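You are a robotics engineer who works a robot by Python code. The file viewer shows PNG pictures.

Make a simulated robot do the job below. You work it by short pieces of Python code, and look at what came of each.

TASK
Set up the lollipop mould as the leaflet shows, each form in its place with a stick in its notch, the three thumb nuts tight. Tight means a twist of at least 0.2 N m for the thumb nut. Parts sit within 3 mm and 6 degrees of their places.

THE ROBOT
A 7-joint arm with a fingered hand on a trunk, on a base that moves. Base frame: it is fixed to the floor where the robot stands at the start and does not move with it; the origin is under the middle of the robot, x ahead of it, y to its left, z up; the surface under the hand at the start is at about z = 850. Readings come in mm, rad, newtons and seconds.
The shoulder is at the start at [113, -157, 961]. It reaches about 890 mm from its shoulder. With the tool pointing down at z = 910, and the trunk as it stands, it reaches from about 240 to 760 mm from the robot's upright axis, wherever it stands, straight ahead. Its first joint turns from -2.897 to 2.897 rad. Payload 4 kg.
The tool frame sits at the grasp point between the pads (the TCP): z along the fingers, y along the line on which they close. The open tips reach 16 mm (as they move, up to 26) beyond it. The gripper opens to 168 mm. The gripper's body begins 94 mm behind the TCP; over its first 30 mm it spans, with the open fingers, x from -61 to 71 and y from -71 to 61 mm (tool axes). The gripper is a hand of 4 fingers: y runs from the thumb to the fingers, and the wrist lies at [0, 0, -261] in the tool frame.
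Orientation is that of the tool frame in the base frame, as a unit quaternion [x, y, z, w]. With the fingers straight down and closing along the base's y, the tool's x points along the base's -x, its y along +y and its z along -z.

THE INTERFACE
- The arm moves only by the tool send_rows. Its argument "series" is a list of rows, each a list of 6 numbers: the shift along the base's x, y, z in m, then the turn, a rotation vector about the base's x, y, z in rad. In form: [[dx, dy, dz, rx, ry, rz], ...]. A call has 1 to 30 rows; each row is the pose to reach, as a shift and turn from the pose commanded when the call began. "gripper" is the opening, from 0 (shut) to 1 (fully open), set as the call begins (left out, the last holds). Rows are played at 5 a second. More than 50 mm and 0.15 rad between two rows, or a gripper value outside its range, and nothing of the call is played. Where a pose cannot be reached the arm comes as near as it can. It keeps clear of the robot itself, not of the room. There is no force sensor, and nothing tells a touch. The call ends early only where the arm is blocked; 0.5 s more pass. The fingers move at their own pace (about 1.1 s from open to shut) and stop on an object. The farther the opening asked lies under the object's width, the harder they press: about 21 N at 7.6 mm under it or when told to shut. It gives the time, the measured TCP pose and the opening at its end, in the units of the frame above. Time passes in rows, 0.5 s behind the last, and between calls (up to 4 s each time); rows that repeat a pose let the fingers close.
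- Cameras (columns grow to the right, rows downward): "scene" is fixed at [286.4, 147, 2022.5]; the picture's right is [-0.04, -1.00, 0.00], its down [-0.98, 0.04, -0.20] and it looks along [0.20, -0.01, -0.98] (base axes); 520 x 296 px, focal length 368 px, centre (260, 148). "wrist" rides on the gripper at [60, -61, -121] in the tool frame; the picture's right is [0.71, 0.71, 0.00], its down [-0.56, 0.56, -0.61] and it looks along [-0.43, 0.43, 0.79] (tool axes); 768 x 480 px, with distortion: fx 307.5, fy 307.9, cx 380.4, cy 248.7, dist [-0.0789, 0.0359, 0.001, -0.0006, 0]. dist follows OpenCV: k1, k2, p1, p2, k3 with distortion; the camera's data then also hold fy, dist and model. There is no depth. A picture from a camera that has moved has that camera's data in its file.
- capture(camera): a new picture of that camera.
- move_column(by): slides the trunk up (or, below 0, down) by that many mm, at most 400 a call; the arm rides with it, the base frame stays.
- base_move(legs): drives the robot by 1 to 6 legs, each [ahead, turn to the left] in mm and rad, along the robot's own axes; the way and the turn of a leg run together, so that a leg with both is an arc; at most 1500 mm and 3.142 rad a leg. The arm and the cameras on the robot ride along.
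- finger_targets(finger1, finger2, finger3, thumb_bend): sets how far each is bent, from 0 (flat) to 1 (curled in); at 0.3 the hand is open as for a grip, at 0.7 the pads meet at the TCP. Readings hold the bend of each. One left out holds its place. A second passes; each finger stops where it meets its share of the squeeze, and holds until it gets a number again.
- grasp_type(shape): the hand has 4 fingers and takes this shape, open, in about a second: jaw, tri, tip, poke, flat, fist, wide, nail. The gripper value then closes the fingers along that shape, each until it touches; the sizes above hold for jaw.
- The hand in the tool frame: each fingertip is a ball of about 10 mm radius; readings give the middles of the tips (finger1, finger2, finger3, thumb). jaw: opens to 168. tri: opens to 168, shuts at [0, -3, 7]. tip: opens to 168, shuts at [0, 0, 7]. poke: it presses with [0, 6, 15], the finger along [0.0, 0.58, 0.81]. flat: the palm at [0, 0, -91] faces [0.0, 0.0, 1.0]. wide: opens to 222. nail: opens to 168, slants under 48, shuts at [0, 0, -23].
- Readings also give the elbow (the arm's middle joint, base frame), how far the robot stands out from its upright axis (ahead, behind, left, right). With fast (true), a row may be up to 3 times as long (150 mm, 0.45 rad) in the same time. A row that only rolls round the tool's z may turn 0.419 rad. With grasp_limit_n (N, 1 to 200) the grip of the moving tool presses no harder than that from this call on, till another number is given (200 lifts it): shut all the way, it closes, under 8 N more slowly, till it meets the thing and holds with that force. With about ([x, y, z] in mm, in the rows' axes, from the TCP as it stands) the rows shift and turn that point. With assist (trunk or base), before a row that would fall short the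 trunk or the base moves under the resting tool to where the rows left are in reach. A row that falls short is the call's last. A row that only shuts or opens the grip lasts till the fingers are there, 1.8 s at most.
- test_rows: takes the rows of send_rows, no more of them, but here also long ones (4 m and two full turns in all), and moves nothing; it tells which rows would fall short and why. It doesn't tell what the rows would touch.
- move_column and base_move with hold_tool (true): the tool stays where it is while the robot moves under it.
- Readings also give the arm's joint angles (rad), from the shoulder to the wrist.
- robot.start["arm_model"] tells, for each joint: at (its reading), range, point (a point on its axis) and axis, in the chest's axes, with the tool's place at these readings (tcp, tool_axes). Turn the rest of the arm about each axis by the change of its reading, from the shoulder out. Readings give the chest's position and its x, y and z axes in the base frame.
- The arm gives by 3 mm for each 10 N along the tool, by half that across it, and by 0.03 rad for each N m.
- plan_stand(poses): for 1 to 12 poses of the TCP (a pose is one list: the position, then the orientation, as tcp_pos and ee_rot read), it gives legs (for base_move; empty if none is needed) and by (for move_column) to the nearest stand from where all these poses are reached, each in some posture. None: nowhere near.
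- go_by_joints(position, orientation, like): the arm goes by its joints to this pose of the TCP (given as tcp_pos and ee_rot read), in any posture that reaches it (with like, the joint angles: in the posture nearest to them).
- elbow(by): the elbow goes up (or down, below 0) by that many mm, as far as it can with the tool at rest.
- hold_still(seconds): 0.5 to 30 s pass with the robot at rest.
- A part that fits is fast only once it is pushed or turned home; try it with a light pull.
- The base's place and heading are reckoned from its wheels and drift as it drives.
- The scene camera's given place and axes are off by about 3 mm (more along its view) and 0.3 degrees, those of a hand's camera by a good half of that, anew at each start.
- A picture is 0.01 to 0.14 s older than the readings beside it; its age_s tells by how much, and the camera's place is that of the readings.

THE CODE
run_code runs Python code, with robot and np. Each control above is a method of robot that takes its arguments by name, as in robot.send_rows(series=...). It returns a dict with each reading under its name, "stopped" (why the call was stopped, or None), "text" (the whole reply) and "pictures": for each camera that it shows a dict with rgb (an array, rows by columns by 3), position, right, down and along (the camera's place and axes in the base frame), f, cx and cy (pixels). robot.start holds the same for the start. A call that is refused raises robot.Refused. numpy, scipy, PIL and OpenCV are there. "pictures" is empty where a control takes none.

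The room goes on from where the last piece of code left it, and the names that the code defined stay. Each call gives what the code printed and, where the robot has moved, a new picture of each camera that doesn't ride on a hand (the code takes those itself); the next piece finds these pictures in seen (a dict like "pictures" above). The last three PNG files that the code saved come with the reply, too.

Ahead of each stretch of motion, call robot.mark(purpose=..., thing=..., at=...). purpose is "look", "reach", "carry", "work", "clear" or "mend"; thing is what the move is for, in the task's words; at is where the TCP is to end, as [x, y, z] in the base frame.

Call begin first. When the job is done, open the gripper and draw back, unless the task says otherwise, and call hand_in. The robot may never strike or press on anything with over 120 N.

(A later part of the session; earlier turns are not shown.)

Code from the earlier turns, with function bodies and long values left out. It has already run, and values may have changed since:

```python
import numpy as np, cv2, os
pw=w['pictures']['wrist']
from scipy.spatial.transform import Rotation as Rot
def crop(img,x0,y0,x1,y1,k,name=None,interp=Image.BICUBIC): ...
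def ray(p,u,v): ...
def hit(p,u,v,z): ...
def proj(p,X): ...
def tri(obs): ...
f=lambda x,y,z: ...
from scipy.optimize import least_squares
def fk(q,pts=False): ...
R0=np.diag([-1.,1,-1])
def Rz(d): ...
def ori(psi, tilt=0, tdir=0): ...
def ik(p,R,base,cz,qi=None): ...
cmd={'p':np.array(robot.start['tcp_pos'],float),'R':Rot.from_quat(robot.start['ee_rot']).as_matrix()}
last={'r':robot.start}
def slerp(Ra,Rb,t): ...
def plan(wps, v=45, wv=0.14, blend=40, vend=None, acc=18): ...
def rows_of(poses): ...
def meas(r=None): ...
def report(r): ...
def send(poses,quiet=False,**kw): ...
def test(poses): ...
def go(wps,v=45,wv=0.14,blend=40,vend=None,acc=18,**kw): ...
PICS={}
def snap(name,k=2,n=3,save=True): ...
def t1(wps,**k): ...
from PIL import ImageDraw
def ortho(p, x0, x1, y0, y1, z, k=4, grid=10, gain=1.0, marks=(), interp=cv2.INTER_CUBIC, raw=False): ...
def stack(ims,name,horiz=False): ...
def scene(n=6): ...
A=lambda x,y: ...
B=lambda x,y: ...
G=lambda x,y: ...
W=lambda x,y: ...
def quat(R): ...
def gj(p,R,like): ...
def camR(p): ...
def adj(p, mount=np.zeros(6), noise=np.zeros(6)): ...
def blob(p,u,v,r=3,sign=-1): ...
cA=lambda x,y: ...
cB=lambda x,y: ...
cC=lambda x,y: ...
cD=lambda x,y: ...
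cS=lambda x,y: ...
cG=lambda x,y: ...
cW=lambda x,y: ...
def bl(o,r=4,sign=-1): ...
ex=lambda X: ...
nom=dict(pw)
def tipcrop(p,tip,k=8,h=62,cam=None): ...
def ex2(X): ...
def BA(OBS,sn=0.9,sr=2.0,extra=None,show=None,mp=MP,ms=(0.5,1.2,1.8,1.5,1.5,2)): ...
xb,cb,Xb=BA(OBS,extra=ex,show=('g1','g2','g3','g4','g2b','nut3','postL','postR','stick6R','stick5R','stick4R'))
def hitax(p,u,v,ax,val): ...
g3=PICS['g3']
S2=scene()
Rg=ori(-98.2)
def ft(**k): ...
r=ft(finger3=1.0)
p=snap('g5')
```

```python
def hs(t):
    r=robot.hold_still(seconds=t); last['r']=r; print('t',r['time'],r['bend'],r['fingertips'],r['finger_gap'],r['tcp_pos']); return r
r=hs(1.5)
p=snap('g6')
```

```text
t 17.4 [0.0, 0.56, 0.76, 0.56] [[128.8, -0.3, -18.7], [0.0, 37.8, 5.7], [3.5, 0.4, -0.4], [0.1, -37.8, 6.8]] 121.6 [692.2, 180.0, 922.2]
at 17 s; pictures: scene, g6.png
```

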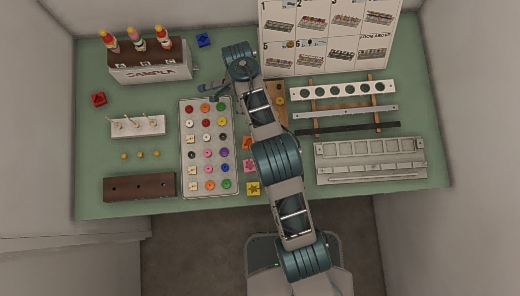

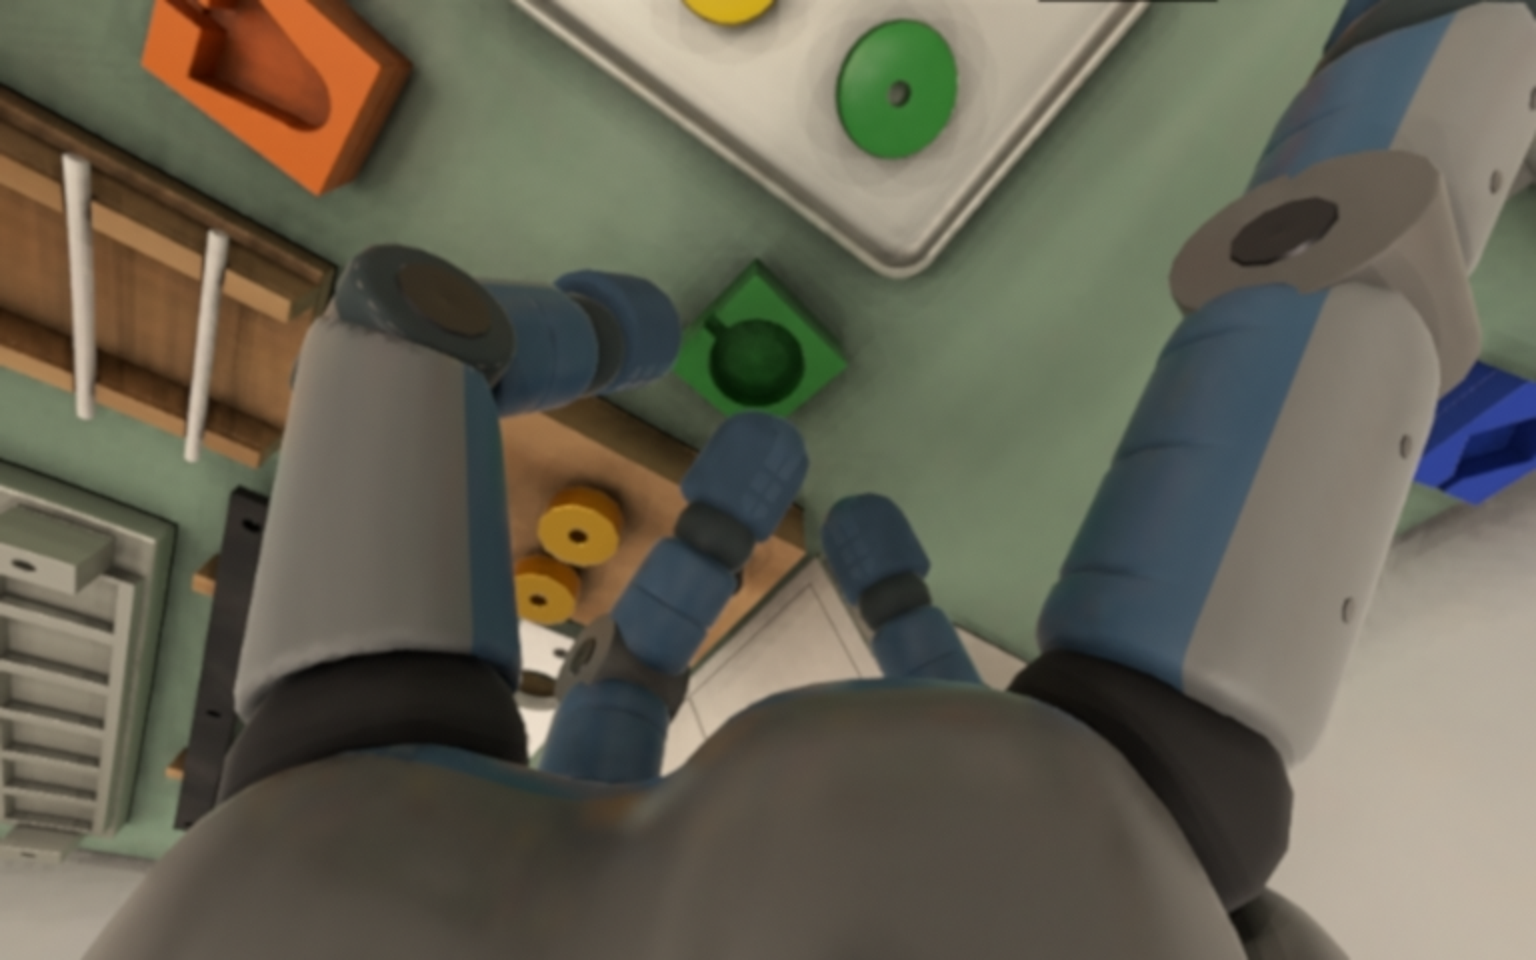

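```python
from scipy.ndimage import map_coordinates, gaussian_filter1d
def findedges(cam,segs,w=3.0,step=3.0,mask=None,minmag=2.0,lin=False):
    # segs: list of (A,B[,weights3 or None, polarity]); returns arrays: seg index, t, pixel, normal, strength
    img=cam['rgb'].astype(float); out=[]
    if lin: img=255*(img/255)**2.2
    offs=np.arange(-w-1,w+1.01,0.25)
    for i,s in enumerate(segs):
        A_,B_=np.array(s[0],float),np.array(s[1],float)
        if min((A_-cam['position'])@cam['along'],(B_-cam['position'])@cam['along'])<20: continue
        ab=proj(cam,[A_,B_]); L=np.linalg.norm(ab[1]-ab[0]); n=max(1,int(L/step))
        if L>1500: continue
        t=(np.arange(n)+.5)/n; P=A_+np.outer(t,B_-A_); uv=proj(cam,P); tg=proj(cam,P+1e-3*(B_-A_))-uv; tg/=np.linalg.norm(tg,axis=1)[:,None]; nr=np.stack([-tg[:,1],tg[:,0]],1)
        for j in range(n):
            u,v=uv[j]
            if not(w+3<u<img.shape[1]-w-4 and w+3<v<img.shape[0]-w-4): continue
            if mask is not None and mask[int(v),int(u)]: continue
            pts=uv[j]+offs[:,None,None]*nr[j]+np.array([-1,0,1.])[None,:,None]*tg[j]
            pr=np.stack([map_coordinates(img[...,c],[pts[...,1],pts[...,0]],order=1).mean(1) for c in range(3)],1)
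            g=gaussian_filter1d(pr,2.5,axis=0,order=1,mode='nearest')*4
            if len(s)>2 and s[2] is not None:
                m=g@np.array(s[2],float)
                if len(s)>3 and s[3] is not None:
                    # s[3]: a 3D direction towards the side where the channel is higher
                    sg=np.sign((proj(cam,P[j]+0.05*np.array(s[3]))[0]-uv[j])@nr[j]); m=m*sg
                else: m=np.abs(m)
            else: m=np.linalg.norm(g,axis=1)/np.sqrt(3)
            k=4+np.argmax(m[4:-4])
            if m[k]<minmag or m[k]<m[k-1] or m[k]<m[k+1]: continue
            d=offs[k]+0.25*0.5*(m[k-1]-m[k+1])/(m[k-1]-2*m[k]+m[k+1]-1e-9)
            out.append((i,t[j],*(uv[j]+d*nr[j]),*nr[j],m[k]))
    return np.array(out).reshape(-1,7)
def edgeres(cam,segs,E):
    if len(E)==0: return np.zeros(0)
    A_=np.array([s[0] for s in segs],float); B_=np.array([s[1] for s in segs],float); i=E[:,0].astype(int)
    uv=proj(cam,A_[i]+E[:,1:2]*(B_[i]-A_[i])); return ((uv-E[:,2:4])*E[:,4:6]).sum(1)
def overlay(cam,segs,box=None,k=6,E=None,gain=1.4,pts=(),pad=25):
    if box is None:
        uv=proj(cam,[s[j] for s in segs for j in(0,1)]); box=(int(max(0,uv[:,0].min()-pad)),int(max(0,uv[:,1].min()-pad)),int(min(cam['rgb'].shape[1],uv[:,0].max()+pad)),int(min(cam['rgb'].shape[0],uv[:,1].max()+pad)))
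    im=crop(np.clip(cam['rgb']*gain,0,255).astype(np.uint8),*box,k); d=ImageDraw.Draw(im)
    for s in segs:
        A_,B_=np.array(s[0],float),np.array(s[1],float)
        if min((A_-cam['position'])@cam['along'],(B_-cam['position'])@cam['along'])<20: continue
        uv=(proj(cam,A_+np.outer(np.linspace(0,1,8),B_-A_))-box[:2]+.5)*k; d.line([tuple(a) for a in uv],fill=(255,0,255))
    if E is not None:
        for a in (E[:,2:4]-box[:2]+.5)*k: d.ellipse([a[0]-1.5,a[1]-1.5,a[0]+1.5,a[1]+1.5],fill=(0,255,255))
    for P in pts:
        a=(proj(cam,P)[0]-box[:2]+.5)*k; d.line([a[0]-6,a[1],a[0]+6,a[1]],fill=(255,0,0)); d.line([a[0],a[1]-6,a[0],a[1]+6],fill=(255,0,0))
    return im
def fitmodel(cams,model,x0,sig,ws=(5,3,2),masks=None,minmag=2.0,step=3.0,camnoise=None,extra=None,lin=False):
    # cams: list; model(x,cam)->segs; camnoise: (mm,mrad) lets each camera pose float
    x0=np.array(x0,float); n=len(x0); sig=np.array(sig,float); x=x0.copy()
    if camnoise: x0=np.r_[x0,np.zeros(6*len(cams))]; x=x0.copy(); sig=np.r_[sig,np.tile(np.repeat(camnoise,3),len(cams))]
    cc=lambda x:[adj(c,noise=x[n+6*i:n+6*i+6]) for i,c in enumerate(cams)] if camnoise else cams
    for w_ in ws:
        Es=[findedges(c,model(x[:n],c0),w_,step,None if masks is None else masks[i],minmag,lin) for i,(c,c0) in enumerate(zip(cc(x),cams))]
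        def res(x):
            r=[edgeres(c,model(x[:n],c0),E)/0.5 for c,c0,E in zip(cc(x),cams,Es)]
            r=np.concatenate(r); r=np.sign(r)*np.sqrt(np.log1p(r*r))
            return np.r_[r,(x-x0)/sig,[] if extra is None else extra(x[:n])]
        s=least_squares(res,x,x_scale=np.minimum(sig,1)); x=s.x
    sd=np.sqrt(np.diag(np.linalg.inv(s.jac.T@s.jac))); C=cc(x)
    rms=[(len(E),float(np.median(np.abs(edgeres(c,model(x[:n],c0),E))).round(2)) if len(E) else 0) for c,c0,E in zip(C,cams,Es)]
    return dict(x=x[:n],sd=sd[:n],cams=C,E=Es,rms=rms,cn=x[n:].reshape(-1,6))
def boxsegs(c,R,w,d,h,cam,m=2.5,bottom=True,gap=0):
    # c: middle of the top face; R: axes (x from notch to back); visible top and bottom edges
    S=[]; c=np.array(c,float)
    for a,b,ha,hb in ((R[:,0],R[:,1],d/2,w/2),(-R[:,0],R[:,1],d/2,w/2),(R[:,1],R[:,0],w/2,d/2),(-R[:,1],R[:,0],w/2,d/2)):
        e=c+a*ha
        S+= [(e-b*(hb-m),e-b*4),(e+b*4,e+b*(hb-m))]
        if bottom and (cam['position']-e)@a>0.12*np.linalg.norm(cam['position']-e): S.append((e-b*(hb-m)-h*R[:,2],e+b*(hb-m)-h*R[:,2]))
    return S
MOUNT=xb[:6].copy()
WC=lambda n:adj(PICS[n],MOUNT)
fm=lambda x,cam:boxsegs(x[:3],Rz(x[3]),x[4],x[4],x[5],cam)
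cams=[WC(n) for n in('g1','g2','g3','g4')]
f=fitmodel(cams,fm,[692.3,179.5,865.5,-8.2,39.5,15.5],[5,5,5,5,2,3],camnoise=(0.9,2.0))
print(f['x'].round(2),f['sd'].round(2),f['rms']); print(f['cn'].round(1))
stack([overlay(c,fm(f['x'],c),E=E,k=5,pad=14) for c,E in zip(f['cams'][1:],f['E'][1:])],'a.png',True)
```

```text
[691.78 179.61 864.41  -8.2   40.35  17.33] [0.69 0.76 1.74 0.11 0.38 0.25] [(66, 0.07), (81, 0.09), (103, 0.13), (84, 0.08)]
[[ 0.1  0.3 -0.1  0.4  0.   0. ]
 [-0.4  0.2 -0.3  0.4  0.5 -0.3]
 [-0.7  0.2 -0.1 -0.4  0.1  0.2]
 [ 1.  -0.7  0.5 -0.6 -0.7 -0. ]]
at 17 s; pictures: a.png
```

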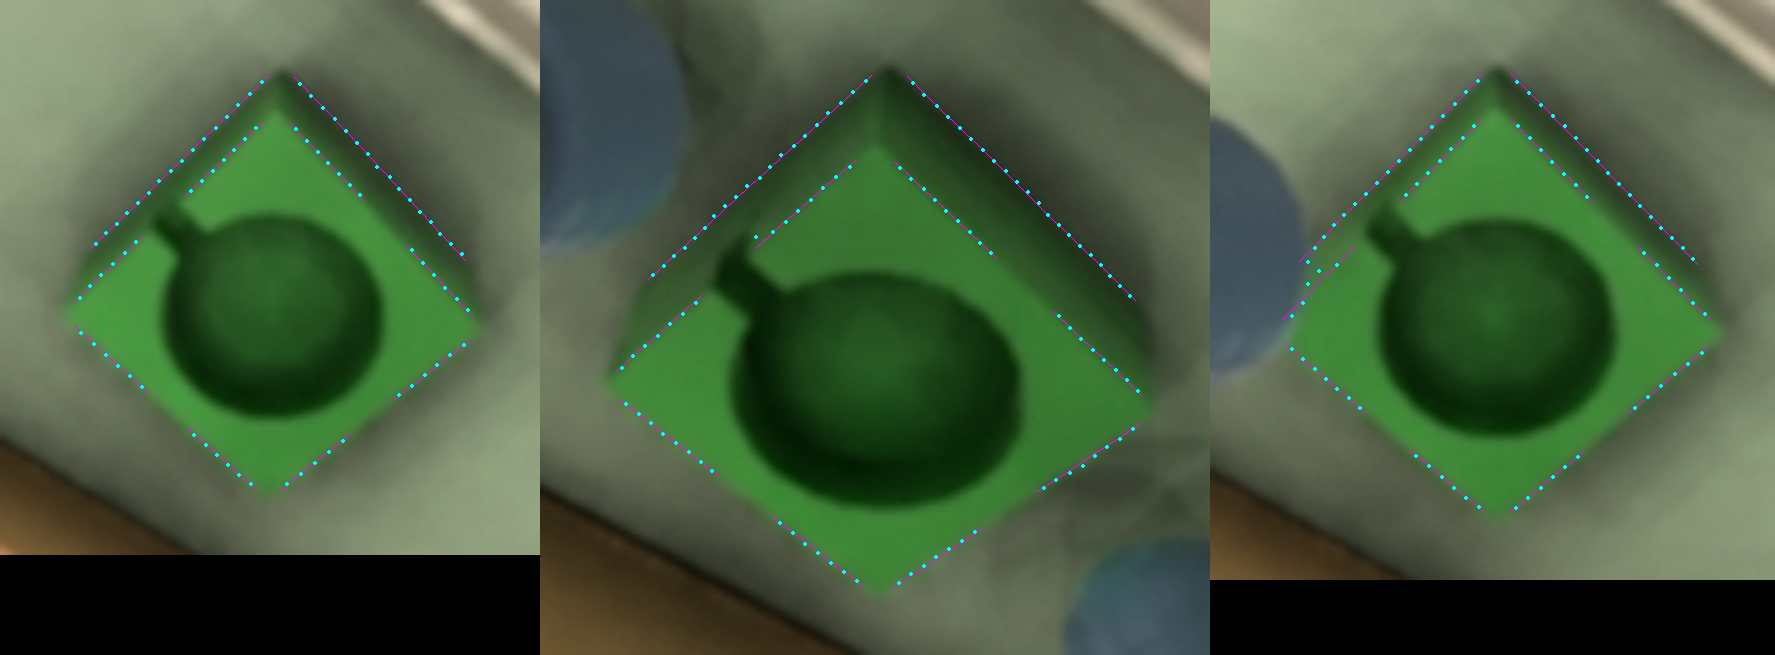

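```python
robot.mark(purpose='reach',thing='green form',at=[692,180,875])
r=ft(finger2=0.565,thumb_bend=0.565,finger3=1.0)
p=snap('g7')
```

```text
t 18.7 None [0.0, 0.56, 0.88, 0.56] [[128.8, -0.3, -18.7], [-0.1, 39.0, 5.7], [21.9, -0.1, -24.1], [0.2, -39.0, 7.0]] 121.9 fingers [692.2, 180.0, 922.2]
at 19 s; pictures: scene, g7.png
```

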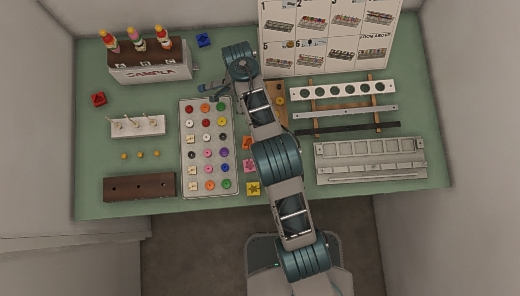

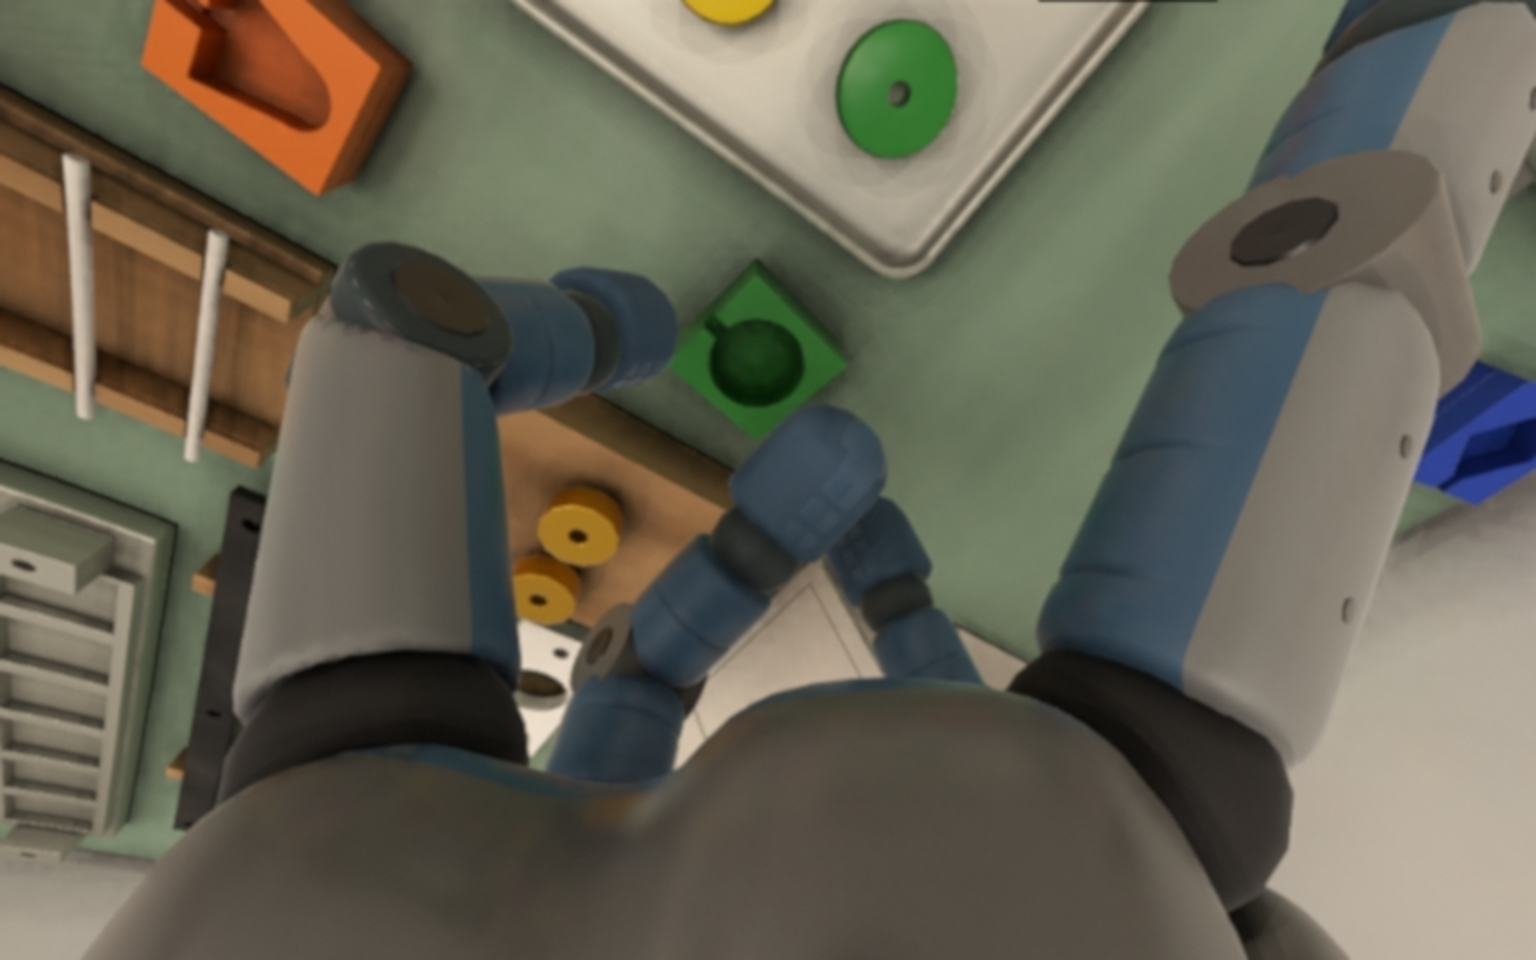

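```python
HAND=dict(pos=np.array([61.0,-59.7,-120.5]),R=R0.T@camR(pw))
def handpose(cam):
    # tool pose that goes with a fitted camera pose
    Rt=camR(cam)@HAND['R'].T; return np.array(cam['position'])-Rt@HAND['pos'],Rt
f=fitmodel(cams,fm,[692.3,179.5,865.5,-8.2,40,16.5],[5,5,5,5,0.02,3],camnoise=(0.9,2.0)); print(f['x'].round(2))
tp,tR=handpose(f['cams'][3]); print(tp.round(2),(tp-cmd['p']).round(2),(1000*Rot.from_matrix(tR@cmd['R'].T).as_rotvec()).round(1))
for c,n in zip(f['cams'],('g1','g2','g3','g4')): print(n,(handpose(c)[0]-PICS[n]['cmd'][0]).round(1),(handpose(c)[0]-PICS[n]['tcp']).round(1))
off=tp-cmd['p']
pg=f['x'][:3]+[0,0,2.0]-off*[1,1,0.5]; print(pg)
r=go([(pg,Rg)],v=20,acc=8,vend=3); print(r['fingertips'])
p=snap('g8')
```

```text
[691.32 180.16 865.96  -8.2   40.    17.18]
[692.65 180.09 921.36] [ 0.35  0.09 -0.64] [-6.7 -2.9  2.7]
g1 [ 19.9 -35.6   8.9] [ 1.9 -0.5 -0.9]
g2 [ 0.4  0.3 -0.3] [0.1 0.9 0.5]
g3 [ 0.7 -0.2 -0.5] [ 0.9  1.  -0.1]
g4 [ 0.4  0.1 -0.6] [ 0.5  0.1 -0.8]
[690.96509743 180.07292091 868.27507987]
t 20.6 stop None tcp [690.  179.9 868. ] err [-1.  -0.2 -0.3] [ 4.1 -1.7 -1.3] gap 121.9 q [-0.3   0.03  0.87  1.22 -0.    1.05  0.42] chest [0.2, -0.6, 1096.5]
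[[128.8, -0.3, -18.7], [-0.1, 39.0, 5.7], [23.6, 0.5, -48.2], [0.2, -39.0, 7.0]]
at 21 s; pictures: scene, g8.png
```

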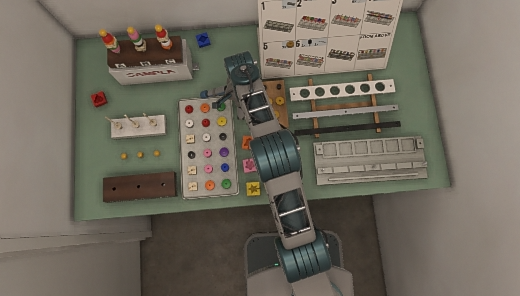

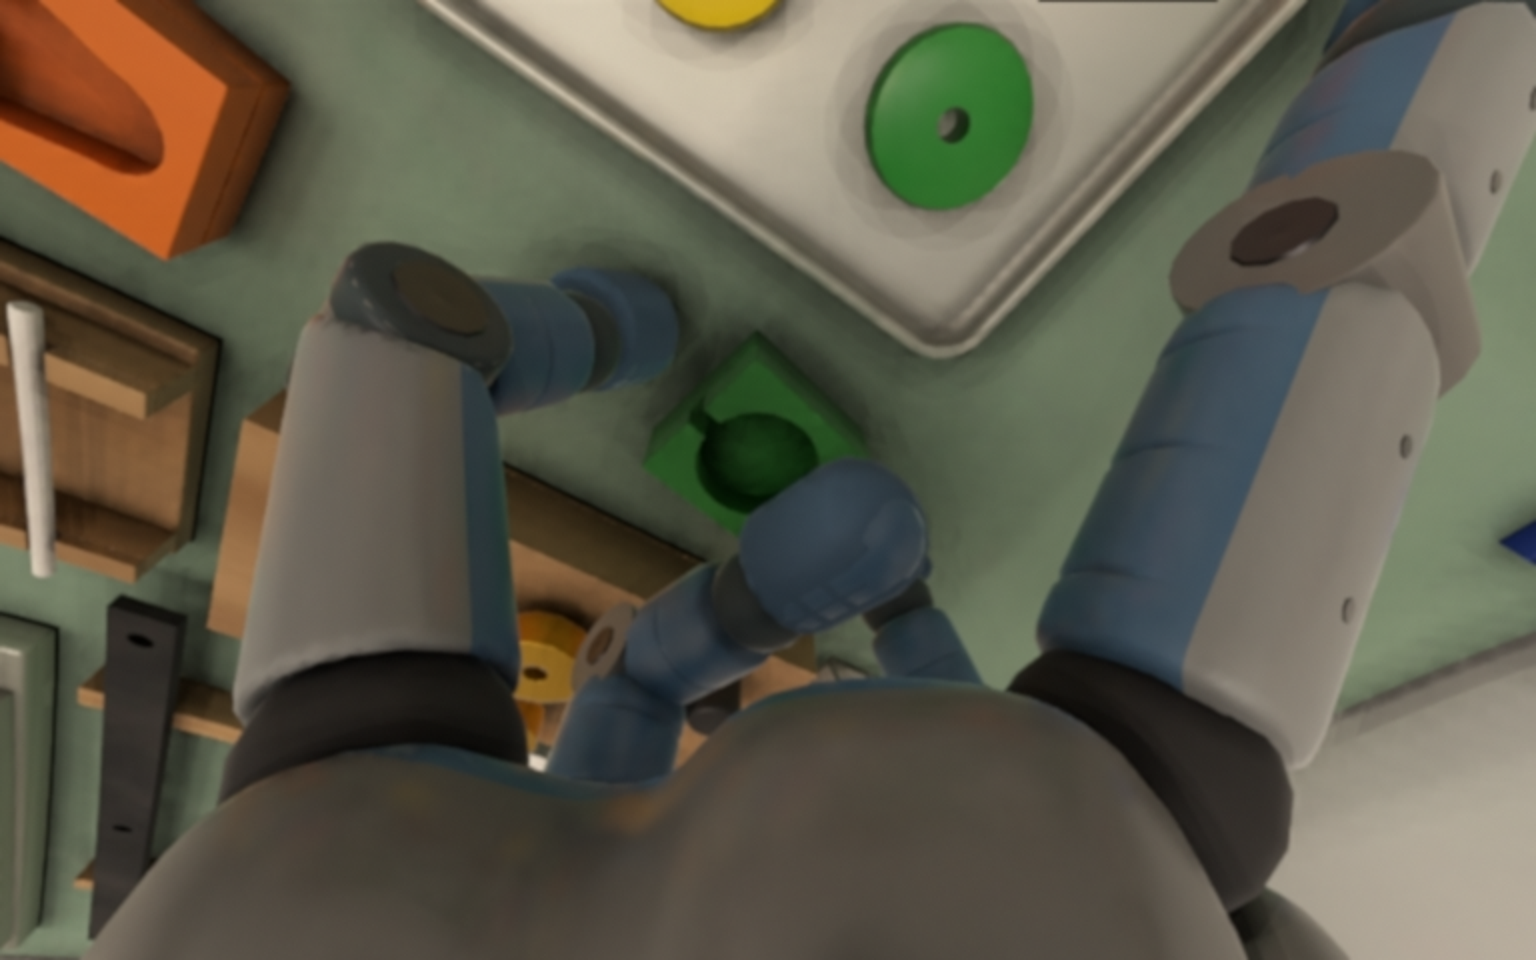

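```python
r=ft(finger2=0.7,thumb_bend=0.7)
p=snap('g9')
def fingermask(p,dil=3):
    a=p['rgb'].astype(float); m=((a[...,2]>a[...,0]*1.12)&(a[...,2]>a[...,1]*0.98)&(a[...,2]<a[...,1]*1.6)).astype(np.uint8)
    m=cv2.morphologyEx(m,cv2.MORPH_OPEN,np.ones((3,3),np.uint8))
    return cv2.dilate(m,cv2.getStructuringElement(cv2.MORPH_ELLIPSE,(2*dil+1,2*dil+1)))>0
def handcam(p):
    q=dict(p); q.update(position=HAND['pos'].copy(),right=HAND['R'][:,0],down=HAND['R'][:,1],along=HAND['R'][:,2]); return q
FB=np.array([[0,1,0],[1,0,0],[0,0,-1.]]).T  # form axes in the tool frame when the notch faces the thumb
def fmh(x,cam): return boxsegs(x[:3],Rot.from_rotvec(np.radians(x[3:6])).as_matrix()@FB,40,40,17.1,cam)
for n in('g8','g9'):
    c=handcam(PICS[n]); h=fitmodel([c],fmh,[0,0,2,0,0,0],[3,3,1,1,2,3],masks=[fingermask(c,5)],minmag=1.0,step=2); print(n,h['x'].round(2),h['sd'].round(2),h['rms'])
overlay(c,fmh(h['x'],c),E=h['E'][0],k=7,gain=2).save('a.png')
```

```text
t 21.9 None [0.0, 0.57, 1.0, 0.69] [[128.8, -0.3, -18.7], [-0.2, 35.1, 13.0], [23.4, 0.0, -52.1], [-0.4, -18.0, 11.0]] 118.7 fingers [690.9, 180.0, 873.1]
g8 [-0.41 -0.02  2.41  0.82 -0.08  0.17] [0.1  0.09 0.26 0.23 0.21 0.15] [(127, 0.12)]
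g9 [-0.51 -0.75  6.03 -0.16  0.21 -0.3 ] [0.1  0.23 0.27 0.86 0.25 0.39] [(77, 0.16)]
at 22 s; pictures: scene, g9.png, a.png
```

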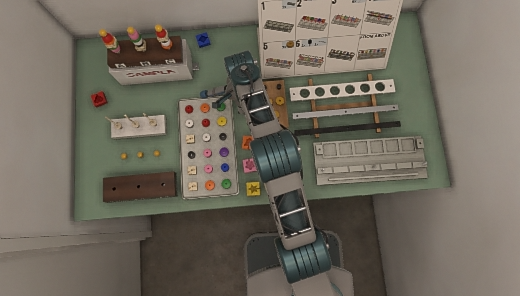

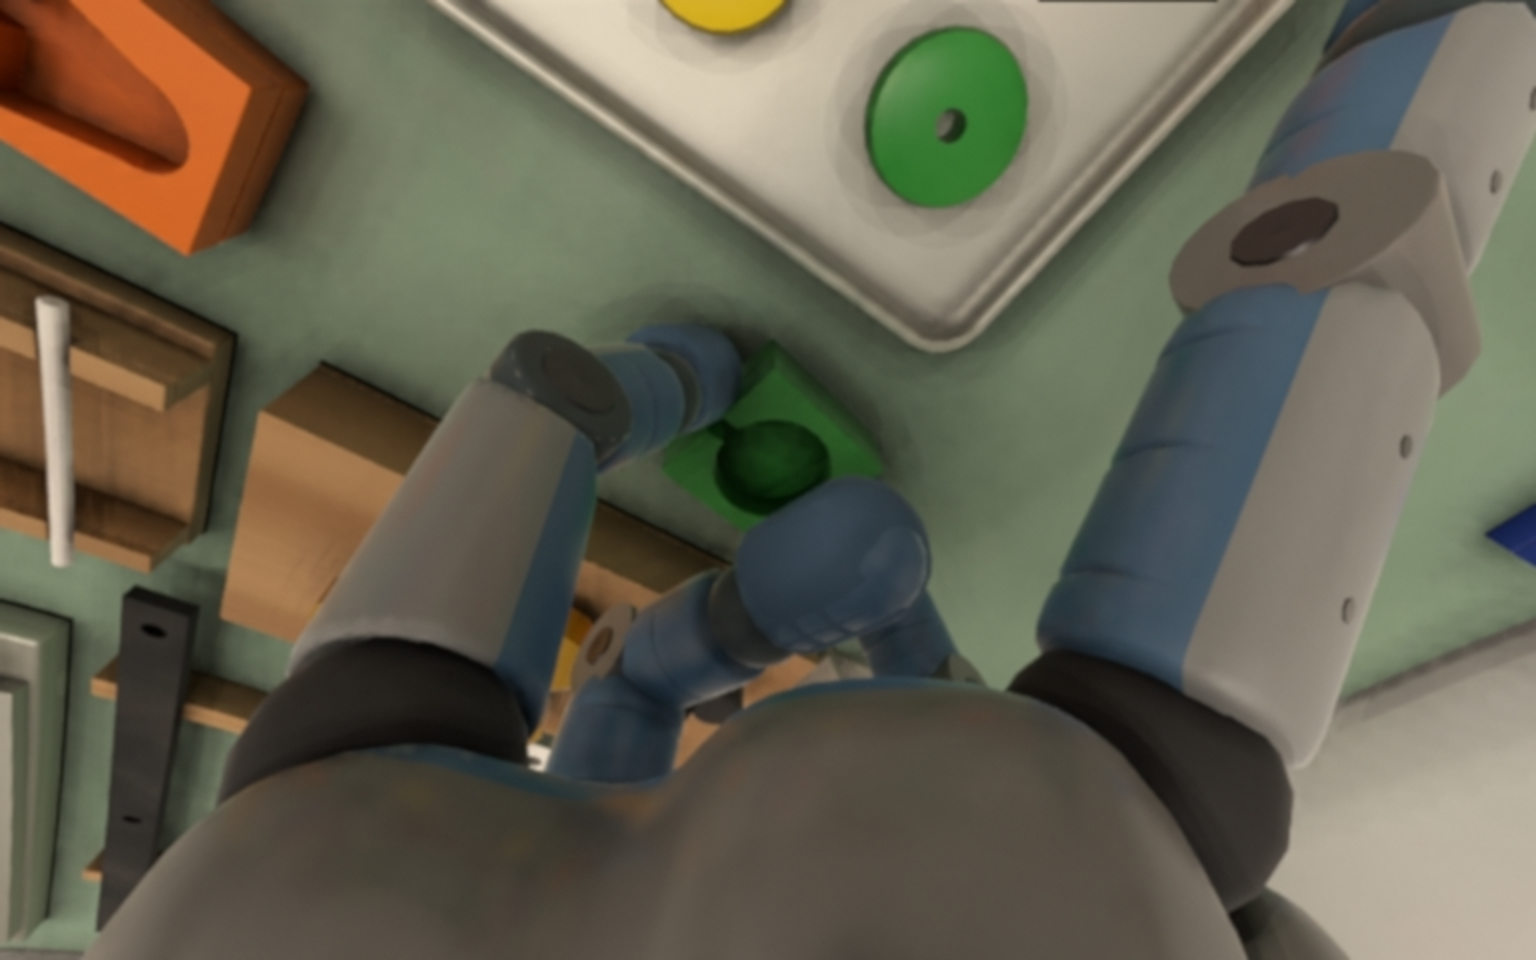

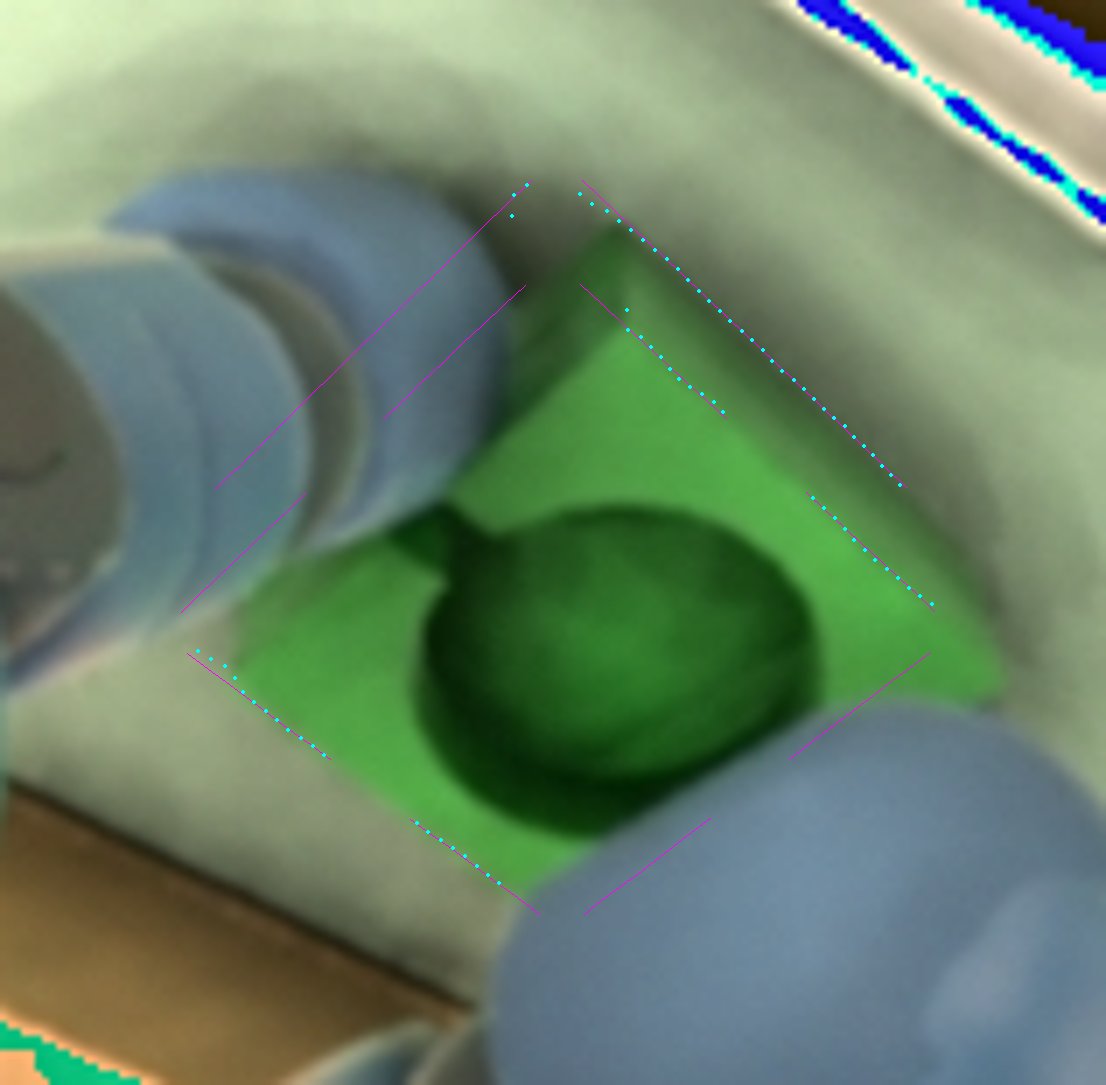

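```python
robot.mark(purpose='carry',thing='green form',at=[691,180,905])
r=go([(cmd['p']+[0,0,37],Rg)],v=12,acc=3,vend=6); print(r['fingertips'],r['bend'])
p=snap('g10')
def overlay(cam,segs,box=None,k=6,E=None,gain=1.4,pts=(),pad=25):
    if box is None:
        uv=proj(cam,[s[j] for s in segs for j in(0,1)]); box=(int(max(0,uv[:,0].min()-pad)),int(max(0,uv[:,1].min()-pad)),int(min(cam['rgb'].shape[1],uv[:,0].max()+pad)),int(min(cam['rgb'].shape[0],uv[:,1].max()+pad)))
    im=crop(np.clip(cam['rgb']*float(gain),0,255).astype(np.uint8),*box,k); d=ImageDraw.Draw(im)
    for s in segs:
        A_,B_=np.array(s[0],float),np.array(s[1],float)
        if min((A_-cam['position'])@cam['along'],(B_-cam['position'])@cam['along'])<20: continue
        uv=(proj(cam,A_+np.outer(np.linspace(0,1,8),B_-A_))-box[:2]+.5)*k; d.line([tuple(a) for a in uv],fill=(255,0,255))
    if E is not None:
        for a in (E[:,2:4]-box[:2]+.5)*k: d.ellipse([a[0]-1.5,a[1]-1.5,a[0]+1.5,a[1]+1.5],fill=(0,255,255))
    for P in pts:
        a=(proj(cam,P)[0]-box[:2]+.5)*k; d.line([a[0]-6,a[1],a[0]+6,a[1]],fill=(255,0,0)); d.line([a[0],a[1]-6,a[0],a[1]+6],fill=(255,0,0))
    return im
c=handcam(p); yc=(r['fingertips'][1][1]+r['fingertips'][3][1])/2
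h=fitmodel([c],fmh,[0,yc,6,0,0,0],[3,5,3,5,5,5],ws=(8,5,3,2),masks=[fingermask(c,5)],minmag=1.0,step=2); print(h['x'].round(2),h['sd'].round(2),h['rms'])
overlay(c,fmh(h['x'],c),E=h['E'][0],k=7,gain=2,pts=[r['fingertips'][1],r['fingertips'][3]]).save('a.png')
```

```text
t 23.2 stop None tcp [691.5 180.1 904.6] err [ 0.5  0.  -0.7] [ 5.6 -0.4 -1.3] gap 115.8 q [-0.3   0.03  0.81  1.19 -0.01  1.14  0.42] chest [0.6, 0.6, 1097.5]
[[128.8, -0.3, -18.7], [-0.3, 49.8, 15.5], [23.4, 0.0, -52.1], [-0.4, -1.5, 2.7]] [0.0, 0.49, 1.0, 0.76]
[-2.62 27.71  9.64  3.25  2.64 -6.72] [0.29 0.41 0.85 0.79 0.36 0.42] [(51, 0.23)]
at 23 s; pictures: scene, g10.png, a.png
```

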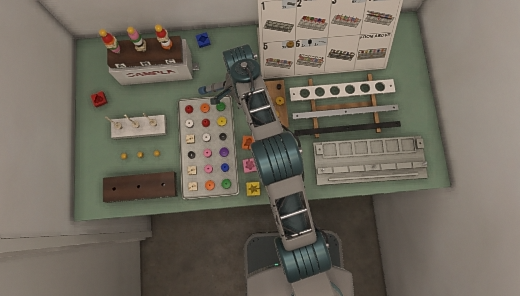

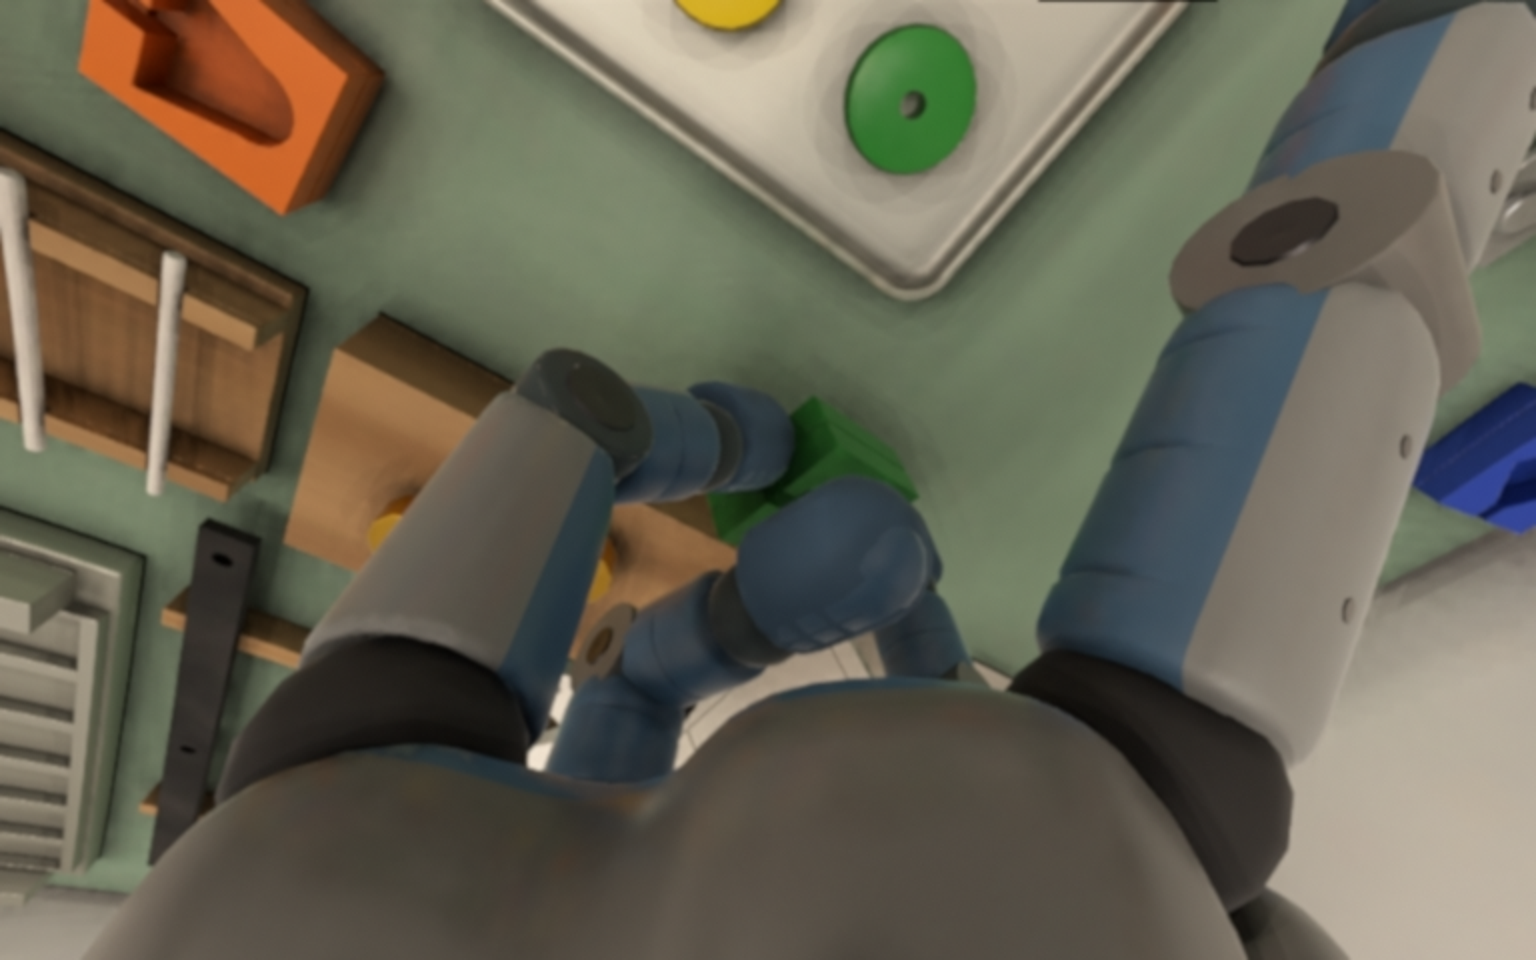

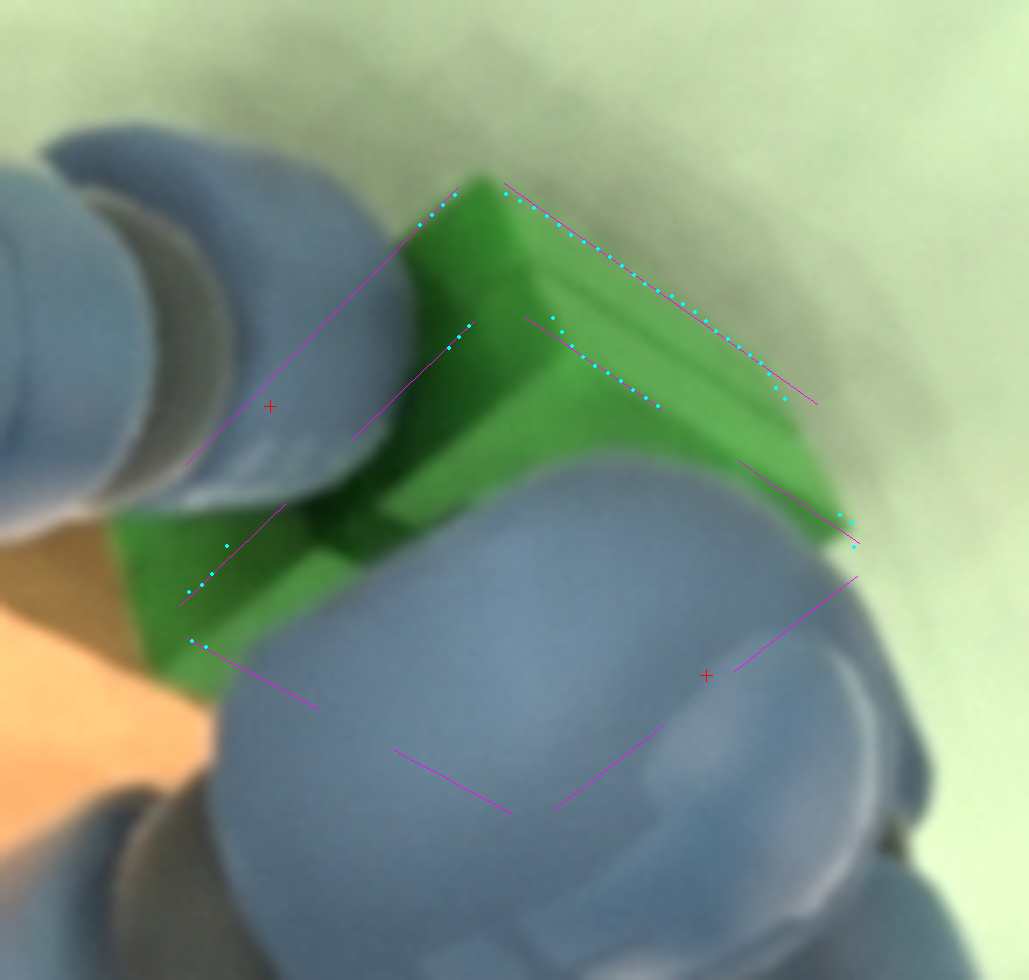

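```python
best=None
for rx in (14,20):
  for y0 in (24,28):
    h=fitmodel([c],fmh,[-1,y0,5,rx,0,0],[3,5,4,8,8,8],ws=(6,4,3,2),masks=[fingermask(c,4)],minmag=0.8,step=2); print(h['x'].round(2),h['sd'].round(2),h['rms'])
    if best is None or h['rms'][0][0]/h['rms'][0][1]>best['rms'][0][0]/best['rms'][0][1]: best=h
h=best
overlay(c,fmh(h['x'],c),E=h['E'][0],k=7,gain=2,pts=[r['fingertips'][1],r['fingertips'][3]]).save('a.png')
print('candy',tri([(WC(n),*blob(PICS[n],u/2,v/2,9,1)) for n,u,v in [('g2',919,82),('g4',898,93),('g8',952,124),('g10',912,103)]]))
```

```text
[-0.4  24.35  3.39 22.31 -0.7  -0.07] [0.31 0.41 0.87 0.73 0.26 0.34] [(69, 0.11)]
[-0.43 24.39  3.48 22.33 -0.7  -0.07] [0.32 0.42 0.9  0.73 0.26 0.34] [(69, 0.11)]
[-0.42 24.36  3.45 22.37 -0.71 -0.05] [0.32 0.41 0.88 0.73 0.26 0.34] [(69, 0.11)]
[-0.46 24.41  3.55 22.4  -0.7  -0.05] [0.32 0.43 0.91 0.73 0.26 0.34] [(69, 0.11)]
candy (array([659.2, 256.2, 923.4]), [array([-5. , 10.3]), array([4.8, 5. ]), array([  8.2, -12.9]), array([-4.3, -9.6])])
at 23 s; pictures: a.png
```

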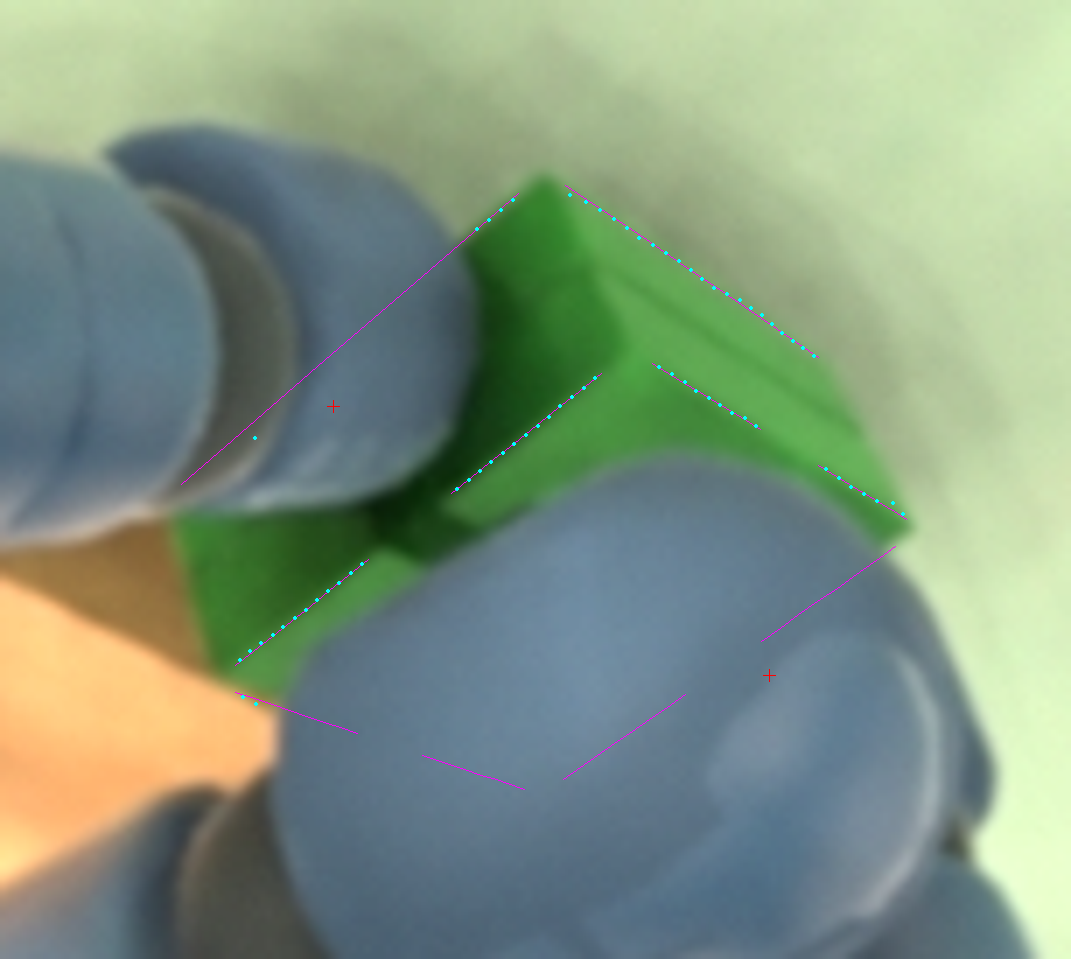

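```python
pg2=np.array([691,180,877.2])-16*Rg[:,1]
robot.mark(purpose='mend',thing='green form',at=pg2.round().tolist())
r=go([(pg2,Rg)],v=12,acc=5,vend=2); print(r['fingertips'],r['bend'])
r=ft(thumb_bend=0.57)
p=snap('g11')
```

```text
t 24.9 stop None tcp [674.9 181.5 877.6] err [-0.3 -0.8  0.4] [ 1.3 -1.5  1.5] gap 115.8 q [-0.31  0.03  0.79  1.33 -0.    1.02  0.42] chest [0.7, 0.6, 1097.5]
[[128.8, -0.3, -18.7], [-0.3, 49.8, 15.5], [23.4, 0.0, -52.1], [-0.4, -1.5, 2.7]] [0.0, 0.49, 1.0, 0.76]
t 26.2 None [0.0, 0.49, 1.0, 0.56] [[128.8, -0.3, -18.7], [-0.5, 49.6, 15.0], [23.4, 0.0, -52.1], [-0.1, -38.8, 7.4]] 121.6 fingers [675.0, 181.5, 877.4]
at 26 s; pictures: scene, g11.png
```

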